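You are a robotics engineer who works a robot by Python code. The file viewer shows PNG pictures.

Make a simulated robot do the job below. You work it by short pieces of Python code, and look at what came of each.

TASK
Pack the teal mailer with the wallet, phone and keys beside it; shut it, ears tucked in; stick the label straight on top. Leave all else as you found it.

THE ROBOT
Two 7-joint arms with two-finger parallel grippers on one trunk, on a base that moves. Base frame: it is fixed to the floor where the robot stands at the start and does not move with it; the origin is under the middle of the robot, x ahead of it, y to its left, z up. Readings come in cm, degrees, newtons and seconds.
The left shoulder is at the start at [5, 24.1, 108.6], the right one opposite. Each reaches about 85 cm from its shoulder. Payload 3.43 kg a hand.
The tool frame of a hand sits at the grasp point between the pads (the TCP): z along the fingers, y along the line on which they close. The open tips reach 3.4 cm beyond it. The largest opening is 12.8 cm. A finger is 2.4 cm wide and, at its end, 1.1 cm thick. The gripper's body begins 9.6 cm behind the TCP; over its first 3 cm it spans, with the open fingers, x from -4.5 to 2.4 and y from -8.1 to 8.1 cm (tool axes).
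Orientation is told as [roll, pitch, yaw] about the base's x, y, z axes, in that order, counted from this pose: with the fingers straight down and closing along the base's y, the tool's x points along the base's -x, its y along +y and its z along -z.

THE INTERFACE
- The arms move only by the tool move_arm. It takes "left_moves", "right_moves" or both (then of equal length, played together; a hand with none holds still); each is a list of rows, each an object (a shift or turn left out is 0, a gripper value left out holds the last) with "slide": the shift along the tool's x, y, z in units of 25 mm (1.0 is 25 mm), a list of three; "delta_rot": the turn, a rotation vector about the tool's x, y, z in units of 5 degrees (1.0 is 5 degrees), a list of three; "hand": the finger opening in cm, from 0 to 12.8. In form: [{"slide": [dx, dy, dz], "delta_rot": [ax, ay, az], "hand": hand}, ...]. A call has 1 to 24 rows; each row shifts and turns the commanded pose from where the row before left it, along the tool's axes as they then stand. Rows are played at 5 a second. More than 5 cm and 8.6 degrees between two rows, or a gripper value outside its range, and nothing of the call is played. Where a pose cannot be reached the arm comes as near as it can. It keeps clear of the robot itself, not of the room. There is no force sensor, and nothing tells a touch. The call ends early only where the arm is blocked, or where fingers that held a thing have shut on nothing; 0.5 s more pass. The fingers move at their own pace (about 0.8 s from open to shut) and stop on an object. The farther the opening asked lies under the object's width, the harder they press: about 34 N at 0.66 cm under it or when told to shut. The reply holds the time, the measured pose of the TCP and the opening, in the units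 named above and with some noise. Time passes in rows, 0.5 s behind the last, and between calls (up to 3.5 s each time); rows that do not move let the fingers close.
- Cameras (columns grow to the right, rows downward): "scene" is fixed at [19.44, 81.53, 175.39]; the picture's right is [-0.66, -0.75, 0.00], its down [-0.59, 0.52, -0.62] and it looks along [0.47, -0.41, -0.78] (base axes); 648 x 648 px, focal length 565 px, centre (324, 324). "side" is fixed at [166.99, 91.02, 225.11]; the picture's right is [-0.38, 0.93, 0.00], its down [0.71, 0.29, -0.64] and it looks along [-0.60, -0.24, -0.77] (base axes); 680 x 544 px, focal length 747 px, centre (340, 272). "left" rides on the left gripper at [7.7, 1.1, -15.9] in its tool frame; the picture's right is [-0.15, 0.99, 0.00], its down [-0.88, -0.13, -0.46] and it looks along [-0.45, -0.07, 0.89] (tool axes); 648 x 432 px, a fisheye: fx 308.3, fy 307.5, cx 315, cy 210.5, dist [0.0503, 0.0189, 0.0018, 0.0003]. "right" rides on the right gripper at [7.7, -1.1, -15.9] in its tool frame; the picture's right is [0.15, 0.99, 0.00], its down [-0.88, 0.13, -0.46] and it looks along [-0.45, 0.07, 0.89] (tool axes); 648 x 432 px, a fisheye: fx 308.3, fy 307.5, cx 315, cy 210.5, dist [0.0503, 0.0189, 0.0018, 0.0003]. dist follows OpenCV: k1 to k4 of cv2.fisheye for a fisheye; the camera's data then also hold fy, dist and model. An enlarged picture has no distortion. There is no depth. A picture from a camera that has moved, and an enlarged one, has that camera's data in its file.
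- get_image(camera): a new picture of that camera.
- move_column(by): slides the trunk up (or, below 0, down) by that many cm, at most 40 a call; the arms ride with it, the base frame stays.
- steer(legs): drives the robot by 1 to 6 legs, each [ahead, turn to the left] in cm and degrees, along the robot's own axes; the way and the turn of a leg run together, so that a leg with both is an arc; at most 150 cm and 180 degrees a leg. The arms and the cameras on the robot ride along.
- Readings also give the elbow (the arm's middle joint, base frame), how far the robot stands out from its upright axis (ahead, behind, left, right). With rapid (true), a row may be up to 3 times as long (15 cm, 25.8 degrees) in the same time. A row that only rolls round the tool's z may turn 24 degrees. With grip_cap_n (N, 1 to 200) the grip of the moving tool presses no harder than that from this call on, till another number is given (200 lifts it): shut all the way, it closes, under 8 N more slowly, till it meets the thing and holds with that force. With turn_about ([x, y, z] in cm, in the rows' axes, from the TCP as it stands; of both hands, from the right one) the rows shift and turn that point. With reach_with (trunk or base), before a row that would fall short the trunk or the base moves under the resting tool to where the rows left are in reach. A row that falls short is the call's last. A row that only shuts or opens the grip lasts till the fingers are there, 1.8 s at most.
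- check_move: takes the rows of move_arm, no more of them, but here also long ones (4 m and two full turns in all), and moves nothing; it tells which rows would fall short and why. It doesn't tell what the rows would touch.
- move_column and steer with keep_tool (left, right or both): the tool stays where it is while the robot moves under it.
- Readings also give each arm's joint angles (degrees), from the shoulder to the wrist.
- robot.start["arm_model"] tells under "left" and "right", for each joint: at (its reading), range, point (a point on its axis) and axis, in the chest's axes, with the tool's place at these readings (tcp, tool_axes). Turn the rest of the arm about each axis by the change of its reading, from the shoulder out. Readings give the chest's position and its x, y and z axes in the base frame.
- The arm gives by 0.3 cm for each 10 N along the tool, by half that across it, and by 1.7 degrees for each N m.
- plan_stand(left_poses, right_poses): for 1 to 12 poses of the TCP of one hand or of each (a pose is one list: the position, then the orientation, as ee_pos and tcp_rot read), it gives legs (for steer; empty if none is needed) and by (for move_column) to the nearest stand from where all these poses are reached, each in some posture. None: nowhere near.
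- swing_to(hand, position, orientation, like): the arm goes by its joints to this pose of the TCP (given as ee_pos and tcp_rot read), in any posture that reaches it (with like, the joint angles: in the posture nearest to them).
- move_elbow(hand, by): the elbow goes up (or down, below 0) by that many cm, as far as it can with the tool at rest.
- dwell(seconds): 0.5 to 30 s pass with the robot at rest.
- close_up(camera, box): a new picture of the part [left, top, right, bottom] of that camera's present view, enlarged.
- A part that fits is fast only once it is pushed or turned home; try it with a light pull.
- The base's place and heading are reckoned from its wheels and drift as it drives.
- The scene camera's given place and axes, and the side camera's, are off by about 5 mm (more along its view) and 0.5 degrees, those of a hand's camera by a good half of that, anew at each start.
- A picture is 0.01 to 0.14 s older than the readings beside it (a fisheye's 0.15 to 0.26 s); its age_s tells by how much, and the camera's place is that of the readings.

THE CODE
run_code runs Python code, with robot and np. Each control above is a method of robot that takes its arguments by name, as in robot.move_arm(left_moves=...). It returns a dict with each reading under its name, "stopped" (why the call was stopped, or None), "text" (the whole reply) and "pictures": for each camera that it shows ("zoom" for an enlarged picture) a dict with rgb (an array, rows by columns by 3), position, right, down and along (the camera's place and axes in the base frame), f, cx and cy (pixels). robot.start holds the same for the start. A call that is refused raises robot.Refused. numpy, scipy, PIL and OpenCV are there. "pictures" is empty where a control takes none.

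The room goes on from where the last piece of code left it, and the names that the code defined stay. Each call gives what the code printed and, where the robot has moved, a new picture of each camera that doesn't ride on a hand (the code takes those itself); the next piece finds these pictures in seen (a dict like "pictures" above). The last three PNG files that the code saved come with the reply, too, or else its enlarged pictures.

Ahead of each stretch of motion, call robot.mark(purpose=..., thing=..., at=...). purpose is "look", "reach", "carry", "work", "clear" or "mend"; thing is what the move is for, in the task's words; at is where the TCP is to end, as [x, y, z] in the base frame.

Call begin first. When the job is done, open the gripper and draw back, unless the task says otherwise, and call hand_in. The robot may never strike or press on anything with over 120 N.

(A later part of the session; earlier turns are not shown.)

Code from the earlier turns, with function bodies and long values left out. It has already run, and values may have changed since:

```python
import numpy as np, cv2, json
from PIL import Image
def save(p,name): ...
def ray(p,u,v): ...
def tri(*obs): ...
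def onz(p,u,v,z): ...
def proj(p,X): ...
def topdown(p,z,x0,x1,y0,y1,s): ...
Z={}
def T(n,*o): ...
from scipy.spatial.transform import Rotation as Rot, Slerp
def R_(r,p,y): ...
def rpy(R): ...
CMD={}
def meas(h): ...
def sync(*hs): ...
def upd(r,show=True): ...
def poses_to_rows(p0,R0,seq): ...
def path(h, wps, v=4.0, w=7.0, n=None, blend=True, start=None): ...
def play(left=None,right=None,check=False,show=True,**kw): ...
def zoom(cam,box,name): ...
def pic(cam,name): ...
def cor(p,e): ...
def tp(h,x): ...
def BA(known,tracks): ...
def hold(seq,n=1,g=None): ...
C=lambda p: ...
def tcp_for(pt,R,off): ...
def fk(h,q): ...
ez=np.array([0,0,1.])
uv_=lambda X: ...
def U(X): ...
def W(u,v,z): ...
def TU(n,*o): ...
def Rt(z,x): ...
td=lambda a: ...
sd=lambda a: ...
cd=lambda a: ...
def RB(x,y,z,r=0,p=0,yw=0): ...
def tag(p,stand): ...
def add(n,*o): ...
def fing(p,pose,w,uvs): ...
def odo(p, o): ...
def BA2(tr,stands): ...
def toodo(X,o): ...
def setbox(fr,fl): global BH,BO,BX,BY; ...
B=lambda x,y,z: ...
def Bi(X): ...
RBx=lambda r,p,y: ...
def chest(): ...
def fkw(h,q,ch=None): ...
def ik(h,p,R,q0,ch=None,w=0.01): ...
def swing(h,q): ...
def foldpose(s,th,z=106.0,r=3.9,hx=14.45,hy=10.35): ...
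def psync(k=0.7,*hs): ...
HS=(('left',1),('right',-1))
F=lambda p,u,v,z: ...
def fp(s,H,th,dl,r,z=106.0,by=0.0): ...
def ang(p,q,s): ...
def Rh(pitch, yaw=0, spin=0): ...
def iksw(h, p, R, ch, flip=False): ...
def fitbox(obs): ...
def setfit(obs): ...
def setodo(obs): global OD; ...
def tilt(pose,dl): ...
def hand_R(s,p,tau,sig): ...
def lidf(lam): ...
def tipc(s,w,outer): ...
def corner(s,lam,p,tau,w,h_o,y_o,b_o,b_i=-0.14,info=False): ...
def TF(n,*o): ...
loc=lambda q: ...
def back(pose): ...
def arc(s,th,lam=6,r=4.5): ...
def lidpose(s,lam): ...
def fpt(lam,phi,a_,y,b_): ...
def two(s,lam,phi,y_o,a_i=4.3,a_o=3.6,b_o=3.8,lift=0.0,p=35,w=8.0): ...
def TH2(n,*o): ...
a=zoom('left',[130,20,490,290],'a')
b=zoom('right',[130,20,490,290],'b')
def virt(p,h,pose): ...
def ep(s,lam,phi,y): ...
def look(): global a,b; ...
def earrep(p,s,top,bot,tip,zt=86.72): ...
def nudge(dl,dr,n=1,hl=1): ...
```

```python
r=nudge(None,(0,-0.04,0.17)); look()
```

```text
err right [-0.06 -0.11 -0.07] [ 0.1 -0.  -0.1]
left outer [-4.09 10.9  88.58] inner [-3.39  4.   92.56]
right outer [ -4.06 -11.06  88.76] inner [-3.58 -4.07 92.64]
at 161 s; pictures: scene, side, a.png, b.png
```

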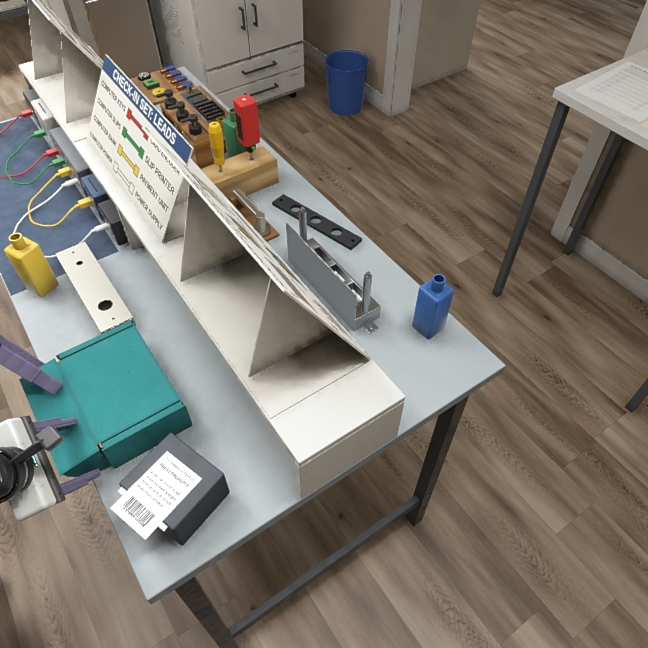

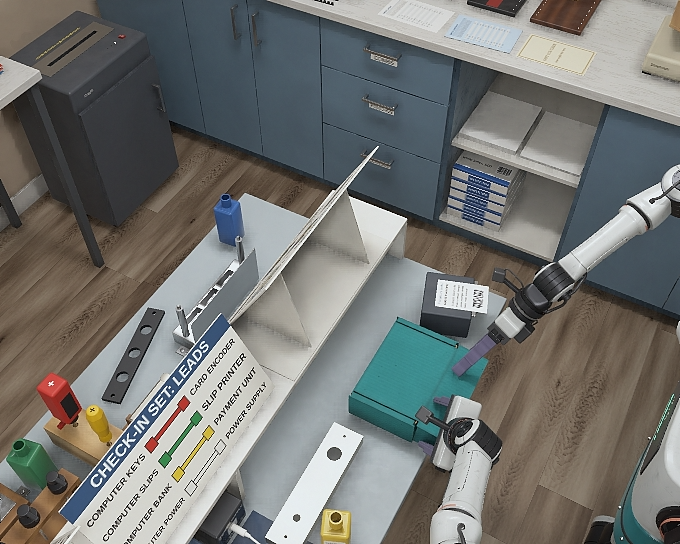

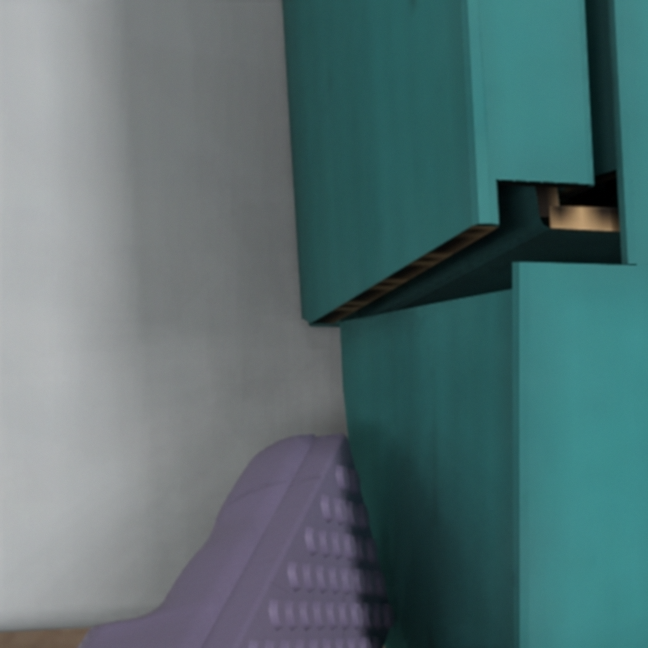

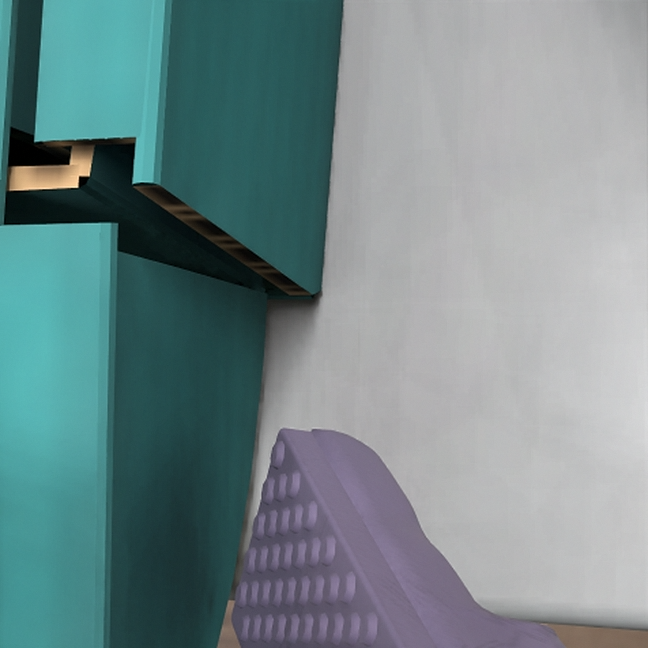

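```python
r=nudge((0,0,0.1),None); look()
```

```text
err left [-0.29 -0.    0.13] [-0.1  0.5 -0.2]
left outer [-4.09 10.89 88.71] inner [-3.37  3.97 92.67]
right outer [ -4.05 -11.06  88.78] inner [-3.57 -4.08 92.66]
at 162 s; pictures: scene, side, a.png, b.png
```

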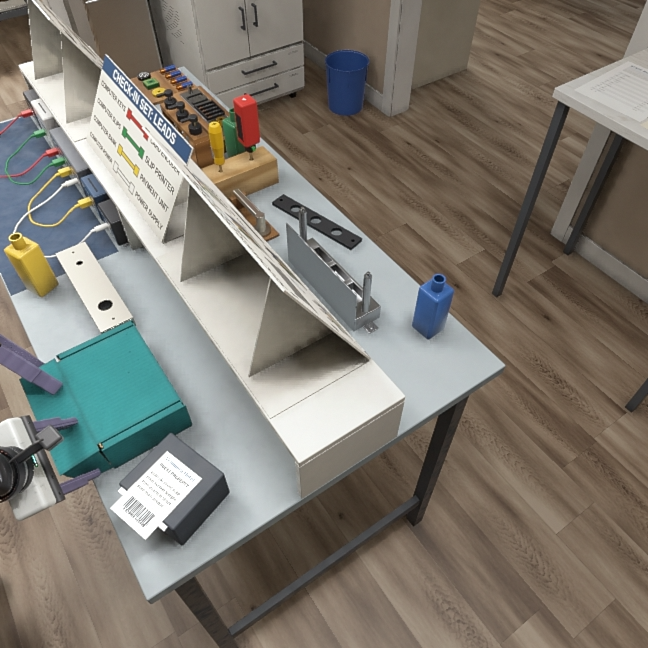

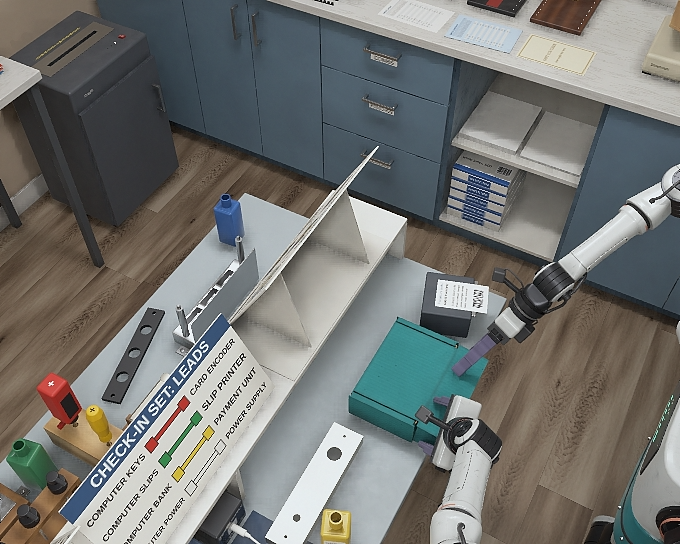

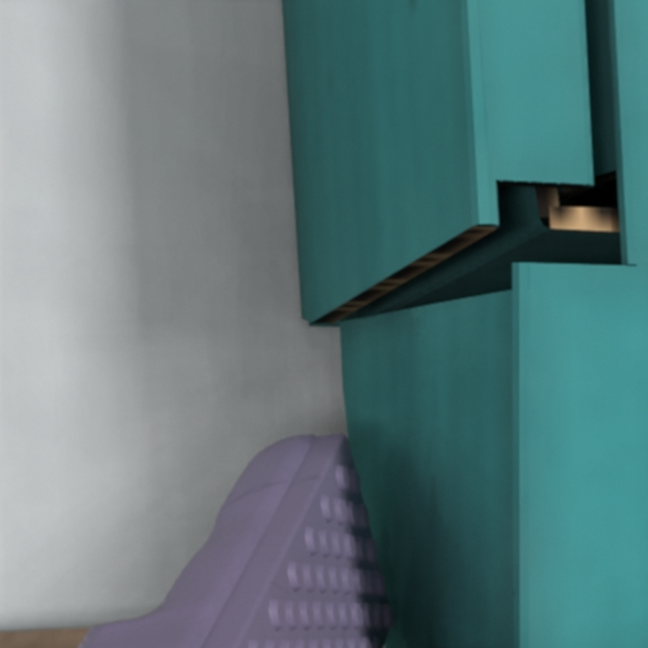

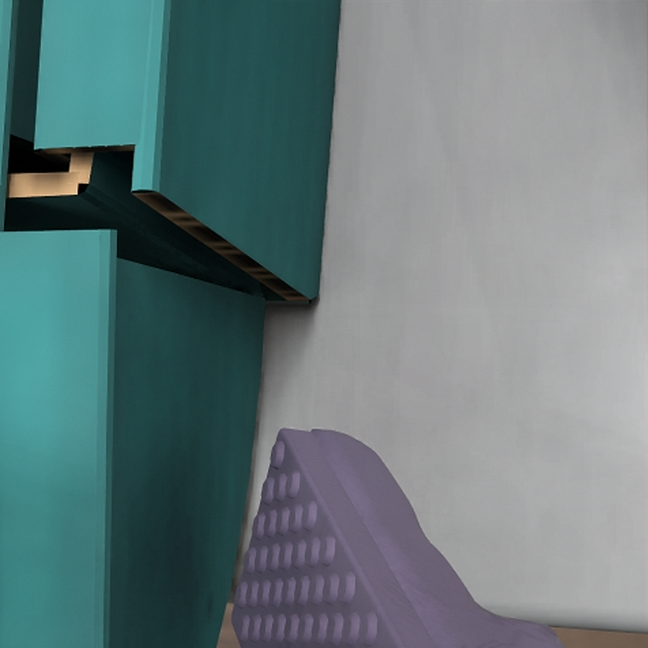

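```python
r=nudge((0,0,0.15),None); look()
```

```text
err left [-0.1   0.03 -0.03] [ 0.   0.3 -0.2]
left outer [-4.17 11.09 88.71] inner [-3.43  4.16 92.64]
right outer [ -4.06 -11.05  88.78] inner [-3.57 -4.07 92.66]
at 162 s; pictures: scene, side, a.png, b.png
```

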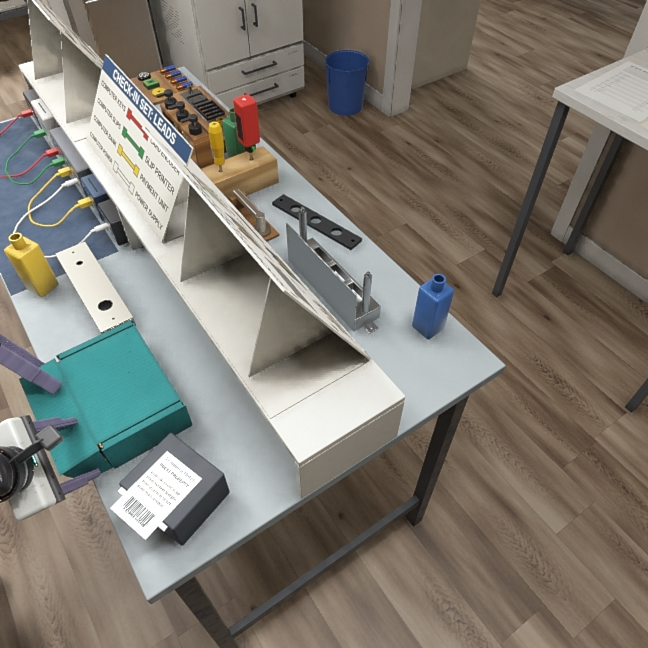

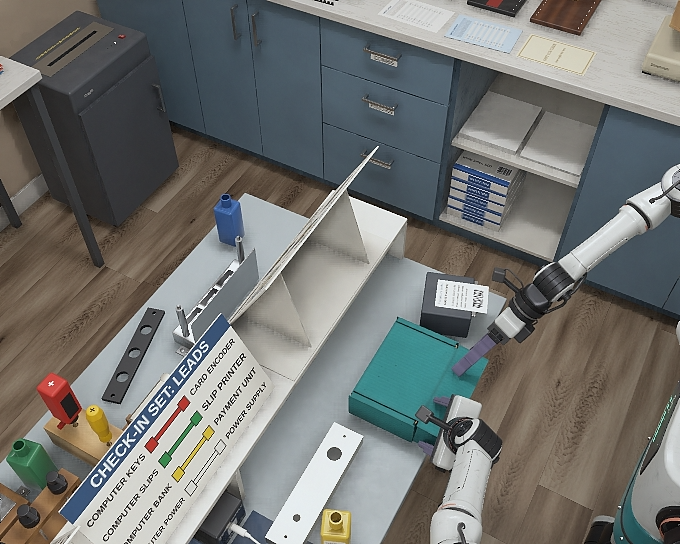

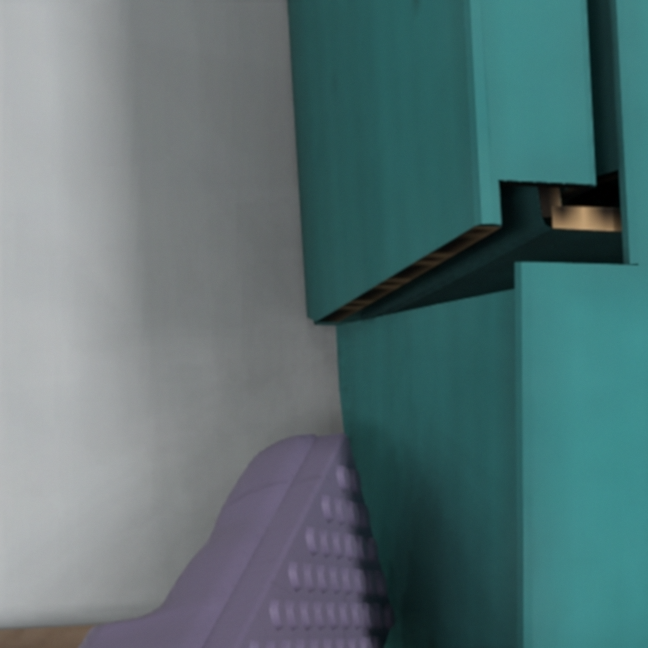

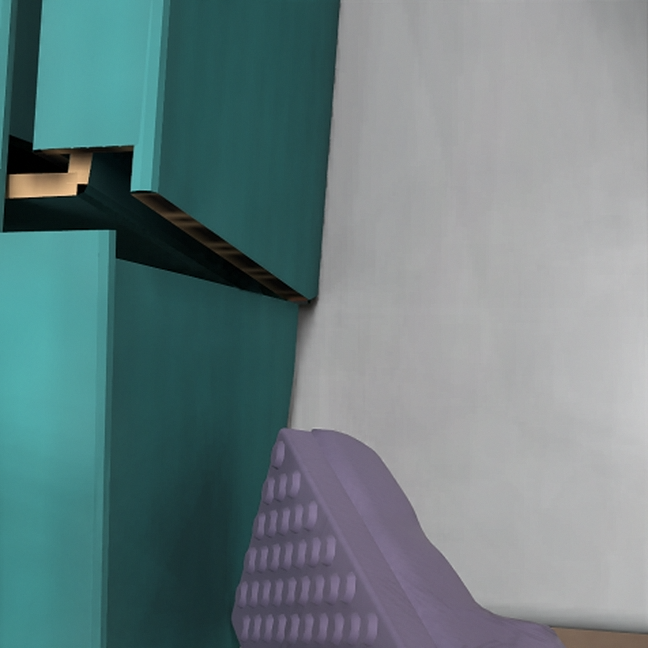

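```python
earrep(a,1,(480,224),(308,320),(336,324),86.45); earrep(b,-1,(152,192),(318,299),(299,304),86.45)
r=nudge((0,-0.05,0),(0,0.15,0.0)); look()
```

```text
side 1 wall top [-0.17 11.07 92.92] bot [-0.09 11.07 86.05] tip gap X -0.09 outer face y 11.05 (aim 10.91)
side -1 wall top [ -0.17 -11.23  92.92] bot [-7.000e-02 -1.124e+01  8.605e+01] tip gap X -0.11 outer face y 11.15 (aim 10.91)
  err left [-0.04  0.02 -0.01] [ 0.   0.2 -0.2]
  err right [-0.05 -0.13  0.01] [-0.   0.  -0.2]
left outer [-4.17 11.11 88.73] inner [-3.43  4.17 92.65]
right outer [ -4.03 -10.9   88.84] inner [-3.54 -3.92 92.72]
at 163 s; pictures: scene, side, a.png, b.png
```

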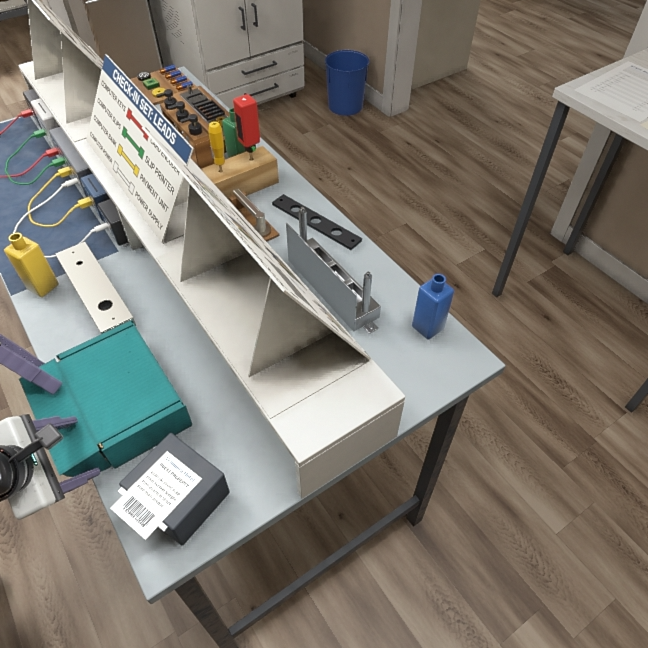

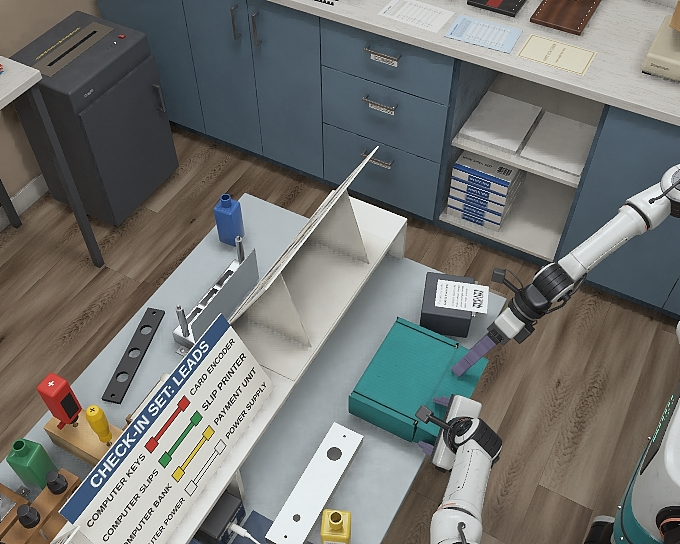

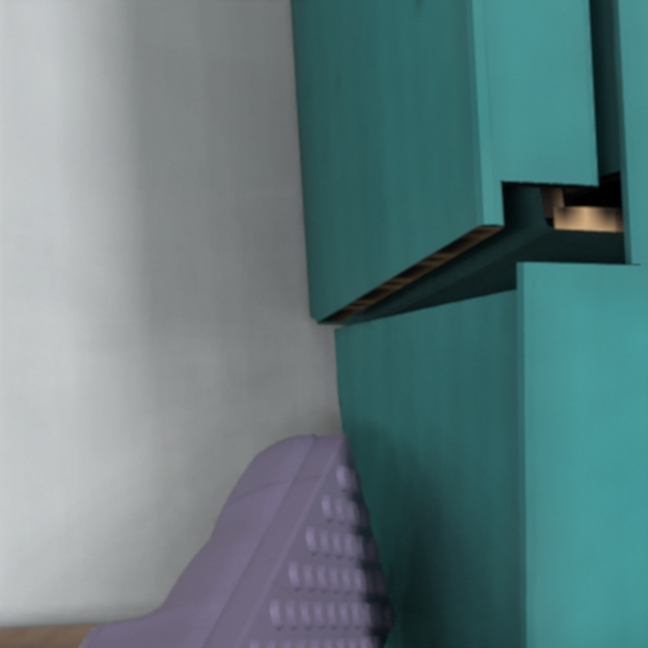

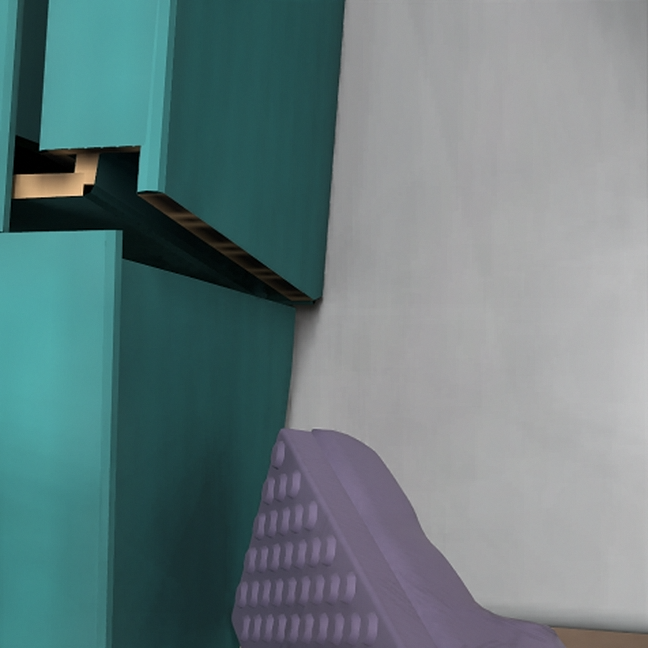

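```python
r=nudge((0.03,-0.06,-0.5),(0.03,0.05,-0.5),n=3); look()
```

```text
err left [0.02 0.04 0.41] [-0.3  0.6 -0.3]
  err right [0.11 0.11 0.31] [-0.1 -0.2  0. ]
left outer [-4.13 11.08 88.64] inner [-3.43  4.17 92.61]
right outer [ -4.26 -10.7   88.63] inner [-3.8  -3.74 92.54]
at 164 s; pictures: scene, side, a.png, b.png
```

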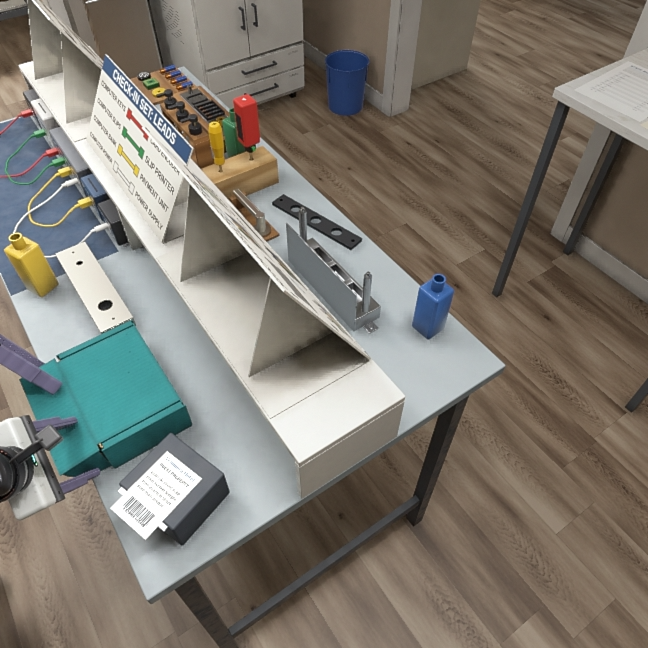

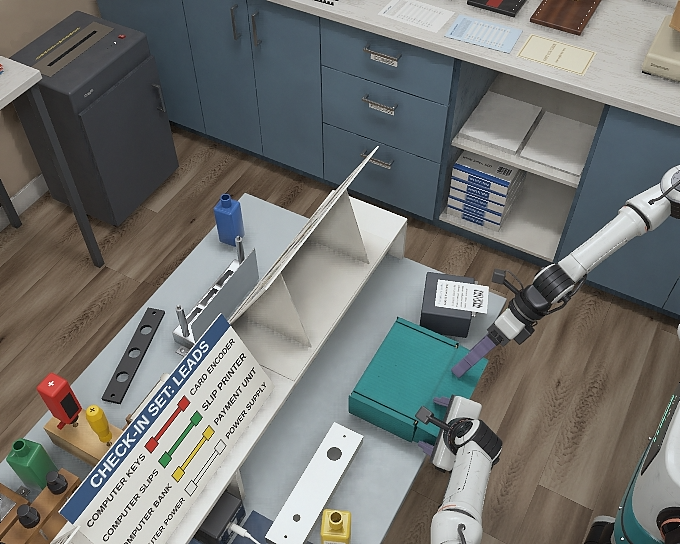

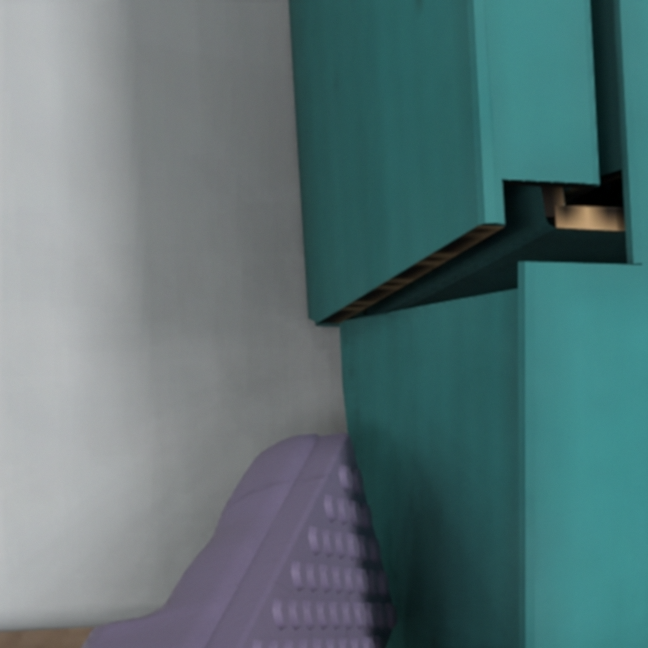

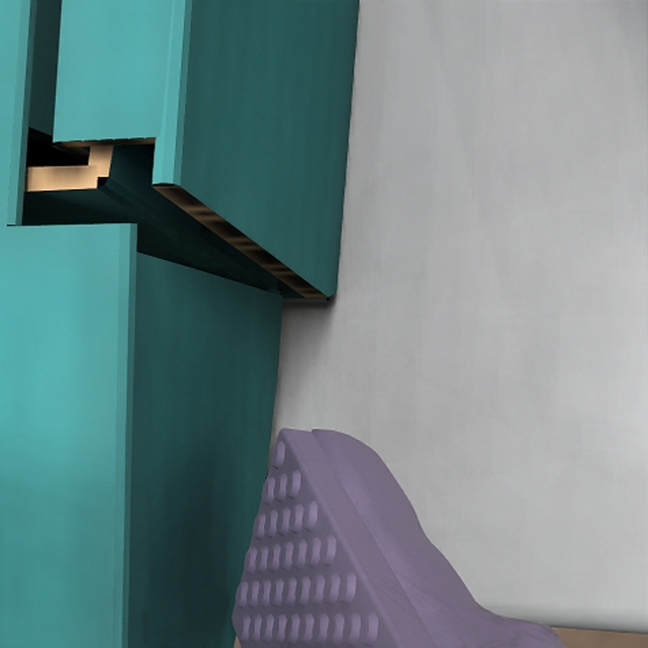

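```python
def tipview():
    out=[]
    for cam,box,(cx,cy) in (('left',[205,110,305,210],(355,305)),('right',[335,110,435,210],(280,280))):
        m=np.mean([robot.close_up(camera=cam,box=box)['pictures']['zoom']['rgb'].astype(float) for i in range(3)],0)[cy-60:cy+60,cx-70:cx+70]
        m=255*(m/255)**0.5
        out.append(cv2.resize(m,None,fx=5,fy=5,interpolation=cv2.INTER_CUBIC).clip(0,255).astype('u1'))
    Image.fromarray(np.hstack(out)).save('tips.png')
tipview(); zoom('side',[395,415,445,455],'c'); zoom('scene',[85,440,135,490],'s7')
```

```text
at 164 s; pictures: tips.png, c.png, s7.png
```

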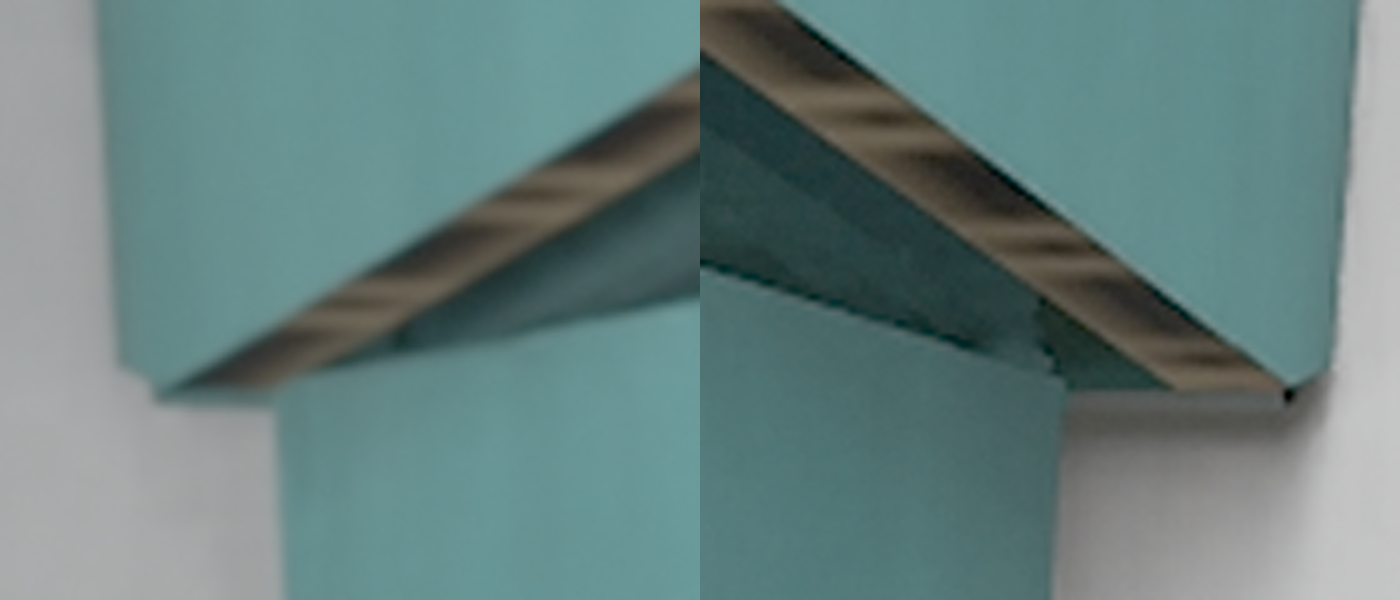

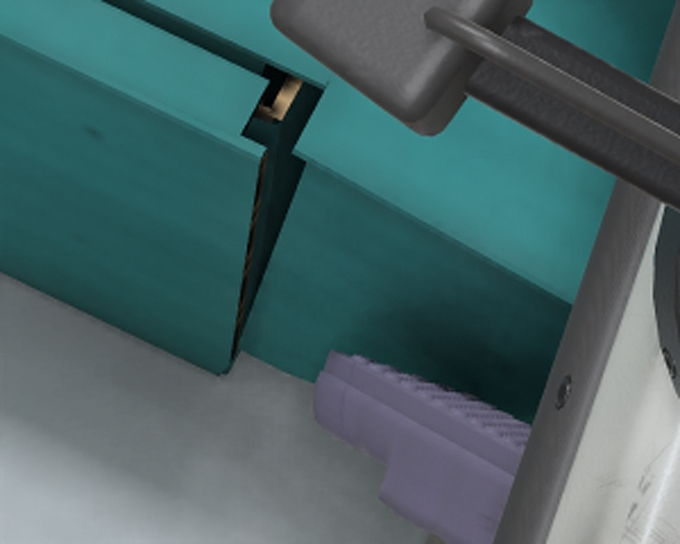

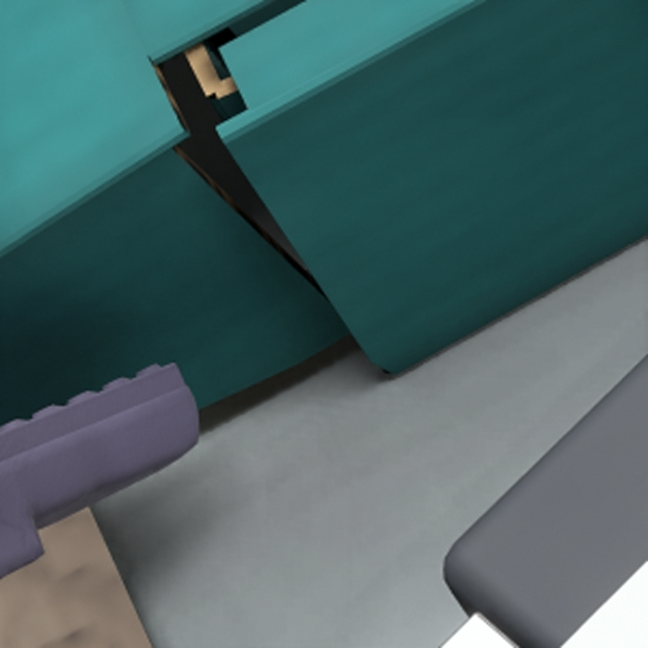

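```python
s7=Z['s7']; c=Z['c']
def big(p,cx,cy,hw=70,k=5): 
    m=p['rgb'].astype(float)[cy-hw:cy+hw,cx-hw:cx+hw]; return cv2.resize(255*(m/255)**0.6,None,fx=k,fy=k,interpolation=cv2.INTER_CUBIC).clip(0,255).astype('u1')
Image.fromarray(np.hstack([big(b,130,180),big(s7,215,100)])).save('t1.png')
Image.fromarray(np.hstack([big(a,540,225),big(c,275,115)])).save('t2.png')
m=np.mean([robot.close_up(camera='right',box=[335,110,435,210])['pictures']['zoom']['rgb'].astype(float) for i in range(4)],0)[130:330,70:360]
Image.fromarray(cv2.resize(255*np.clip(m/130,0,1)**0.55,None,fx=4,fy=4,interpolation=cv2.INTER_CUBIC).clip(0,255).astype('u1')).save('t3.png')
```

```text
at 164 s; pictures: t1.png, t2.png, t3.png
```

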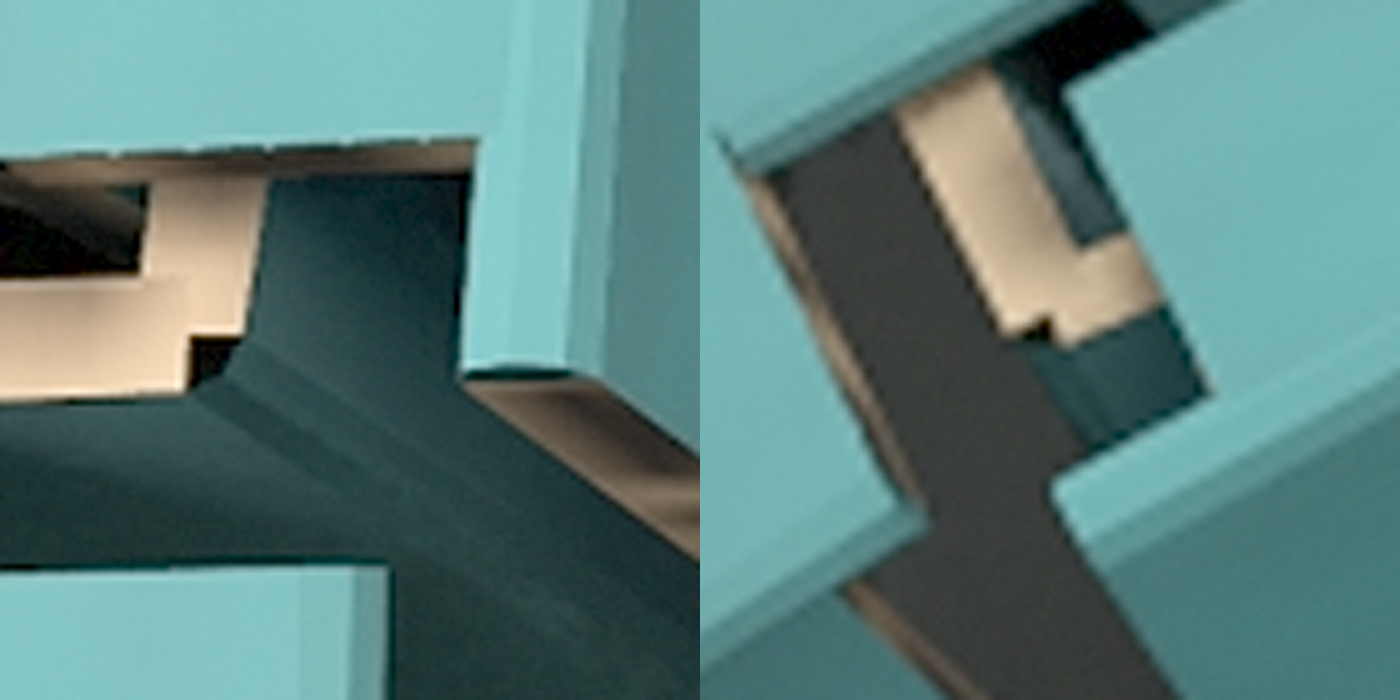

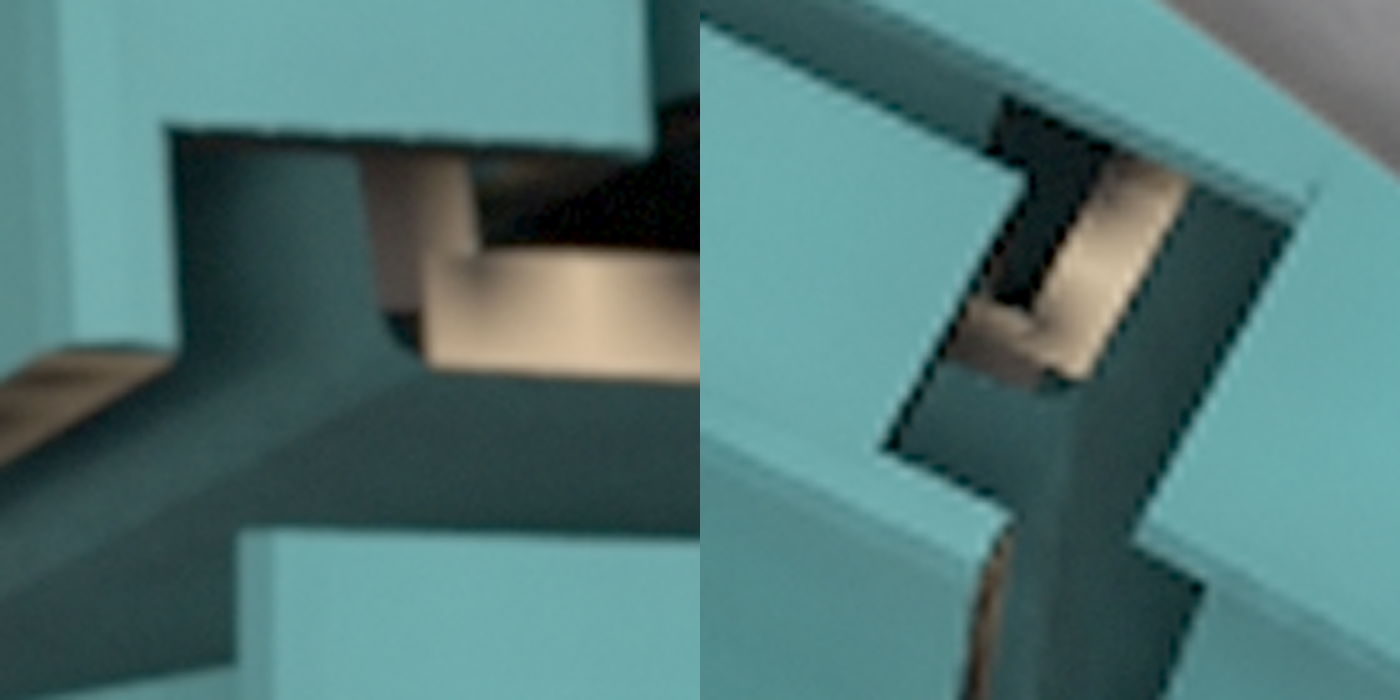

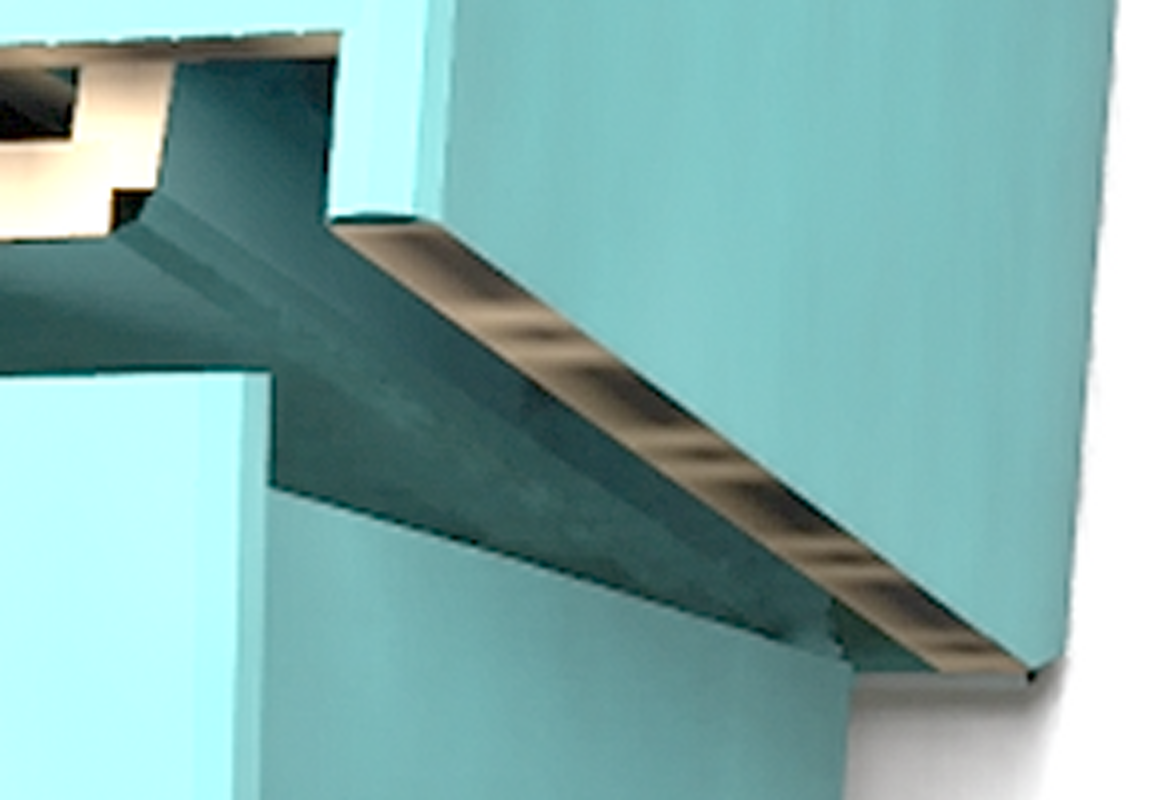

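```python
def roll(dl,dr,n=1,hl=1):
    # d=(outward roll in degrees, dz, dX)
    sq={}
    for (h,s),d in zip(HS,(dl,dr)):
        if d is None: continue
        p,R=CMD[h]; piv=p+R@tipc(s,8.0,0); Rr=Rot.from_rotvec(s*BX*np.radians(d[0])).as_matrix()
        sq[h]=hold(path(h,[(piv+Rr@(p-piv)+ez*d[1]+BX*(d[2] if len(d)>2 else 0),Rr@R)],n=n),hl)
    return play(**sq,show=False)
def tipview():
    out=[]
    for cam,box,(cx,cy) in (('left',[205,110,305,210],(355,305)),('right',[335,110,435,210],(280,280))):
        m=np.mean([robot.close_up(camera=cam,box=box)['pictures']['zoom']['rgb'].astype(float) for i in range(3)],0)[cy-60:cy+60,cx-70:cx+70]
        out.append(cv2.resize(255*np.clip(m/170,0,1)**0.55,None,fx=5,fy=5,interpolation=cv2.INTER_CUBIC).clip(0,255).astype('u1'))
    Image.fromarray(np.hstack(out)).save('tips.png')
r=roll((-0.3,0.4),(1.7,0.28),n=2); look(); tipview()
```

```text
err left [0.01 0.04 0.07] [-0.3  0.1 -0.2]
  err right [ 0.12 -0.16  0.23] [-0.1 -0.3  0.2]
left outer [-4.15 11.08 88.68] inner [-3.43  4.16 92.63]
right outer [ -3.98 -10.76  89.04] inner [-3.54 -3.68 92.74]
at 165 s; pictures: scene, side, a.png, b.png, tips.png
```

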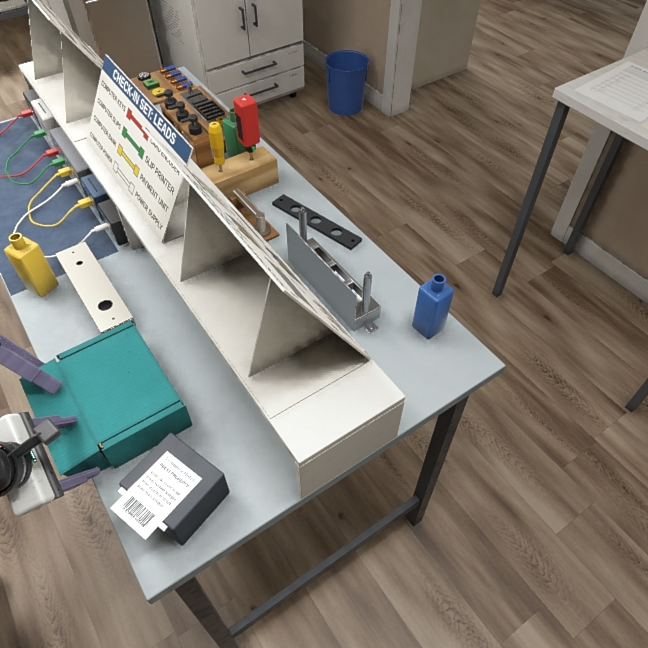

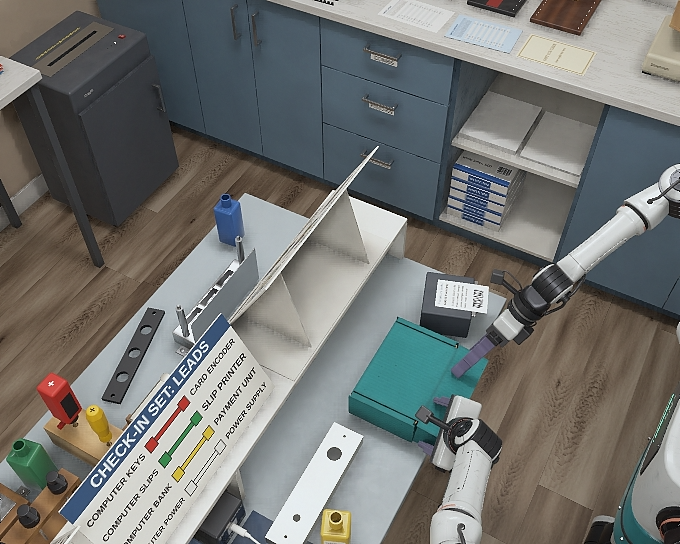

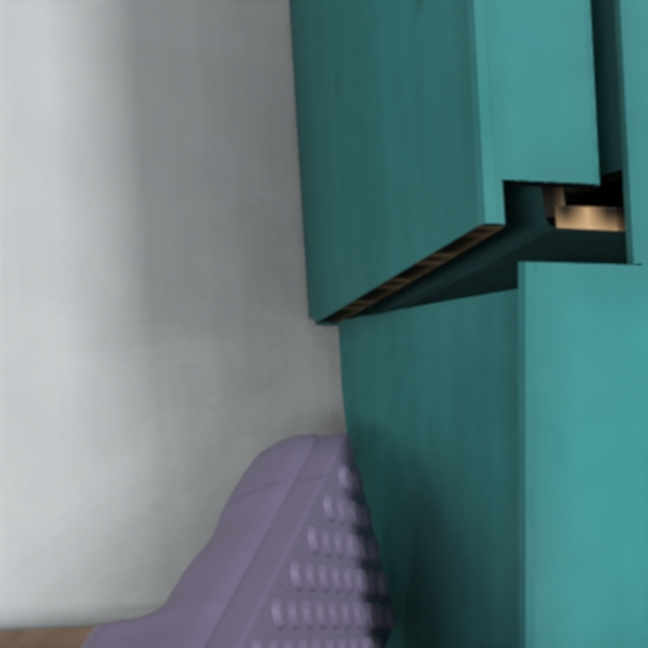

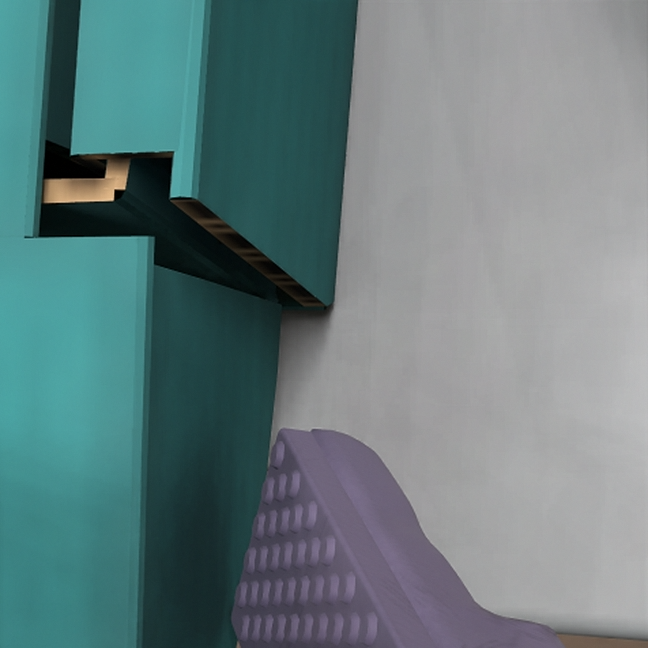

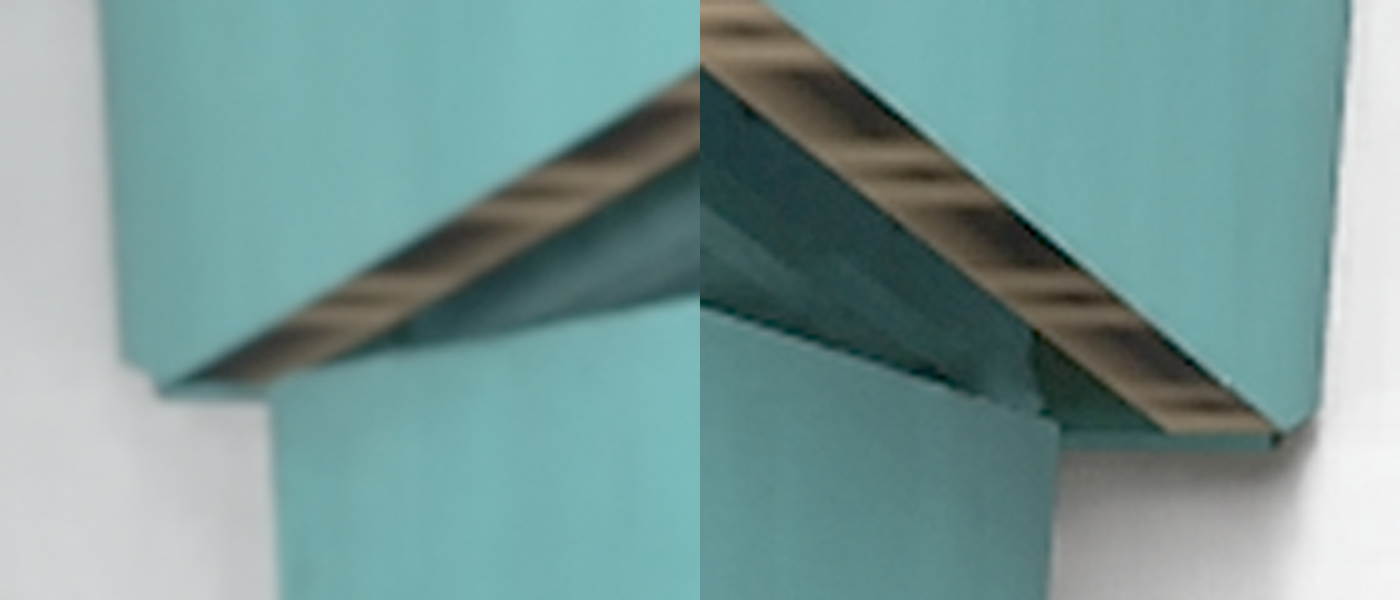

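```python
r=nudge((0,-0.03,0.07),(0,-0.1,-0.05)); look(); tipview()
```

```text
err left [-0.04  0.03  0.14] [-0.2  0.2 -0.2]
  err right [ 0.14 -0.08  0.08] [-0.3 -0.4  0.1]
left outer [-4.13 10.99 88.82] inner [-3.41  4.08 92.78]
right outer [ -4.06 -10.84  88.83] inner [-3.62 -3.77 92.56]
at 165 s; pictures: scene, side, a.png, b.png, tips.png
```

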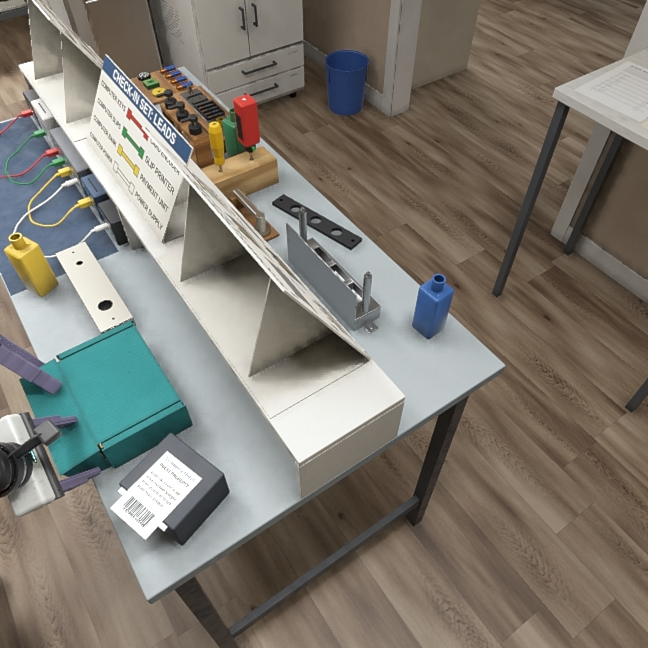

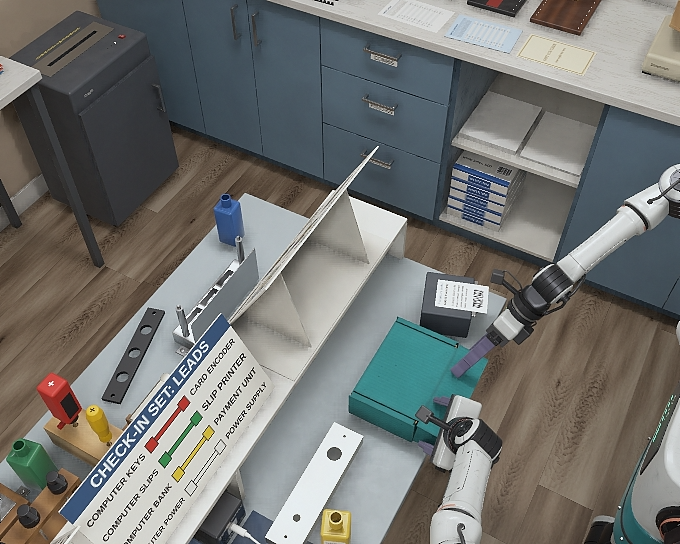

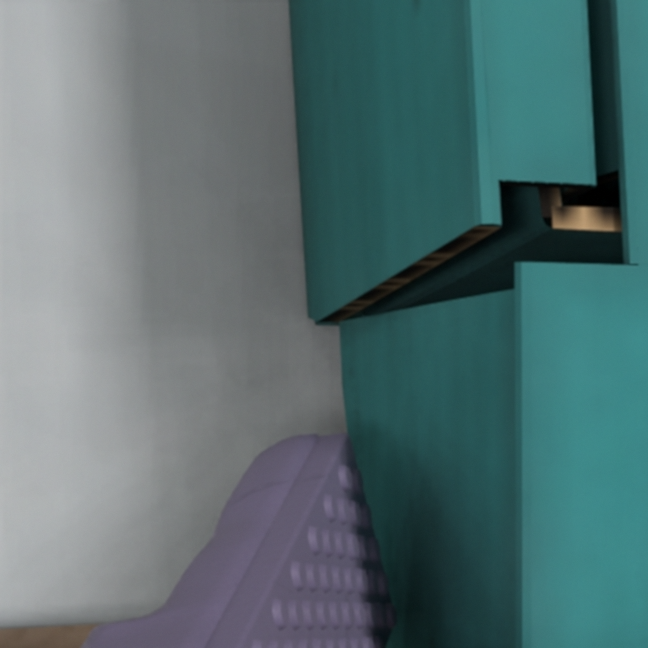

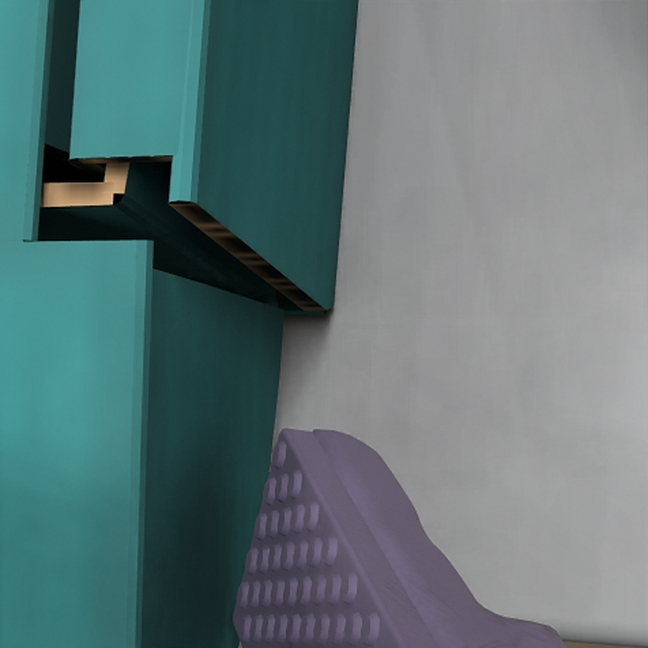

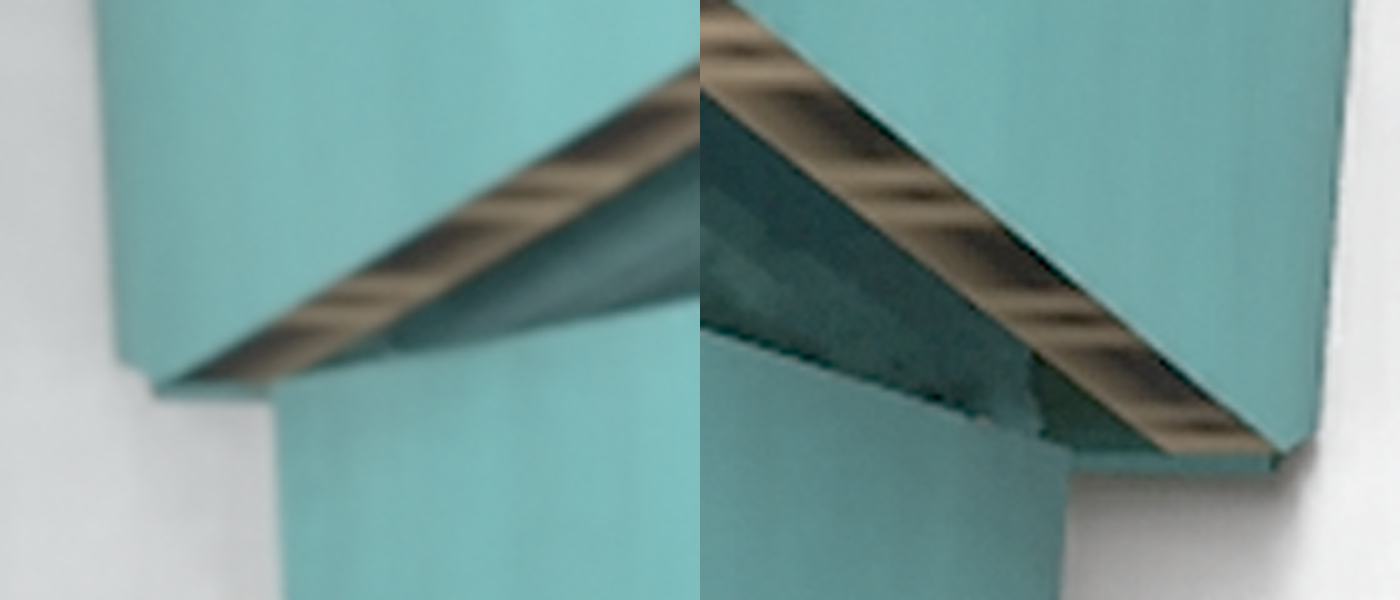

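```python
import inspect
look(); tipview()
```

```text
left outer [-4.13 10.99 88.82] inner [-3.41  4.08 92.78]
right outer [ -4.06 -10.84  88.83] inner [-3.62 -3.77 92.56]
at 165 s; pictures: a.png, b.png, tips.png
```

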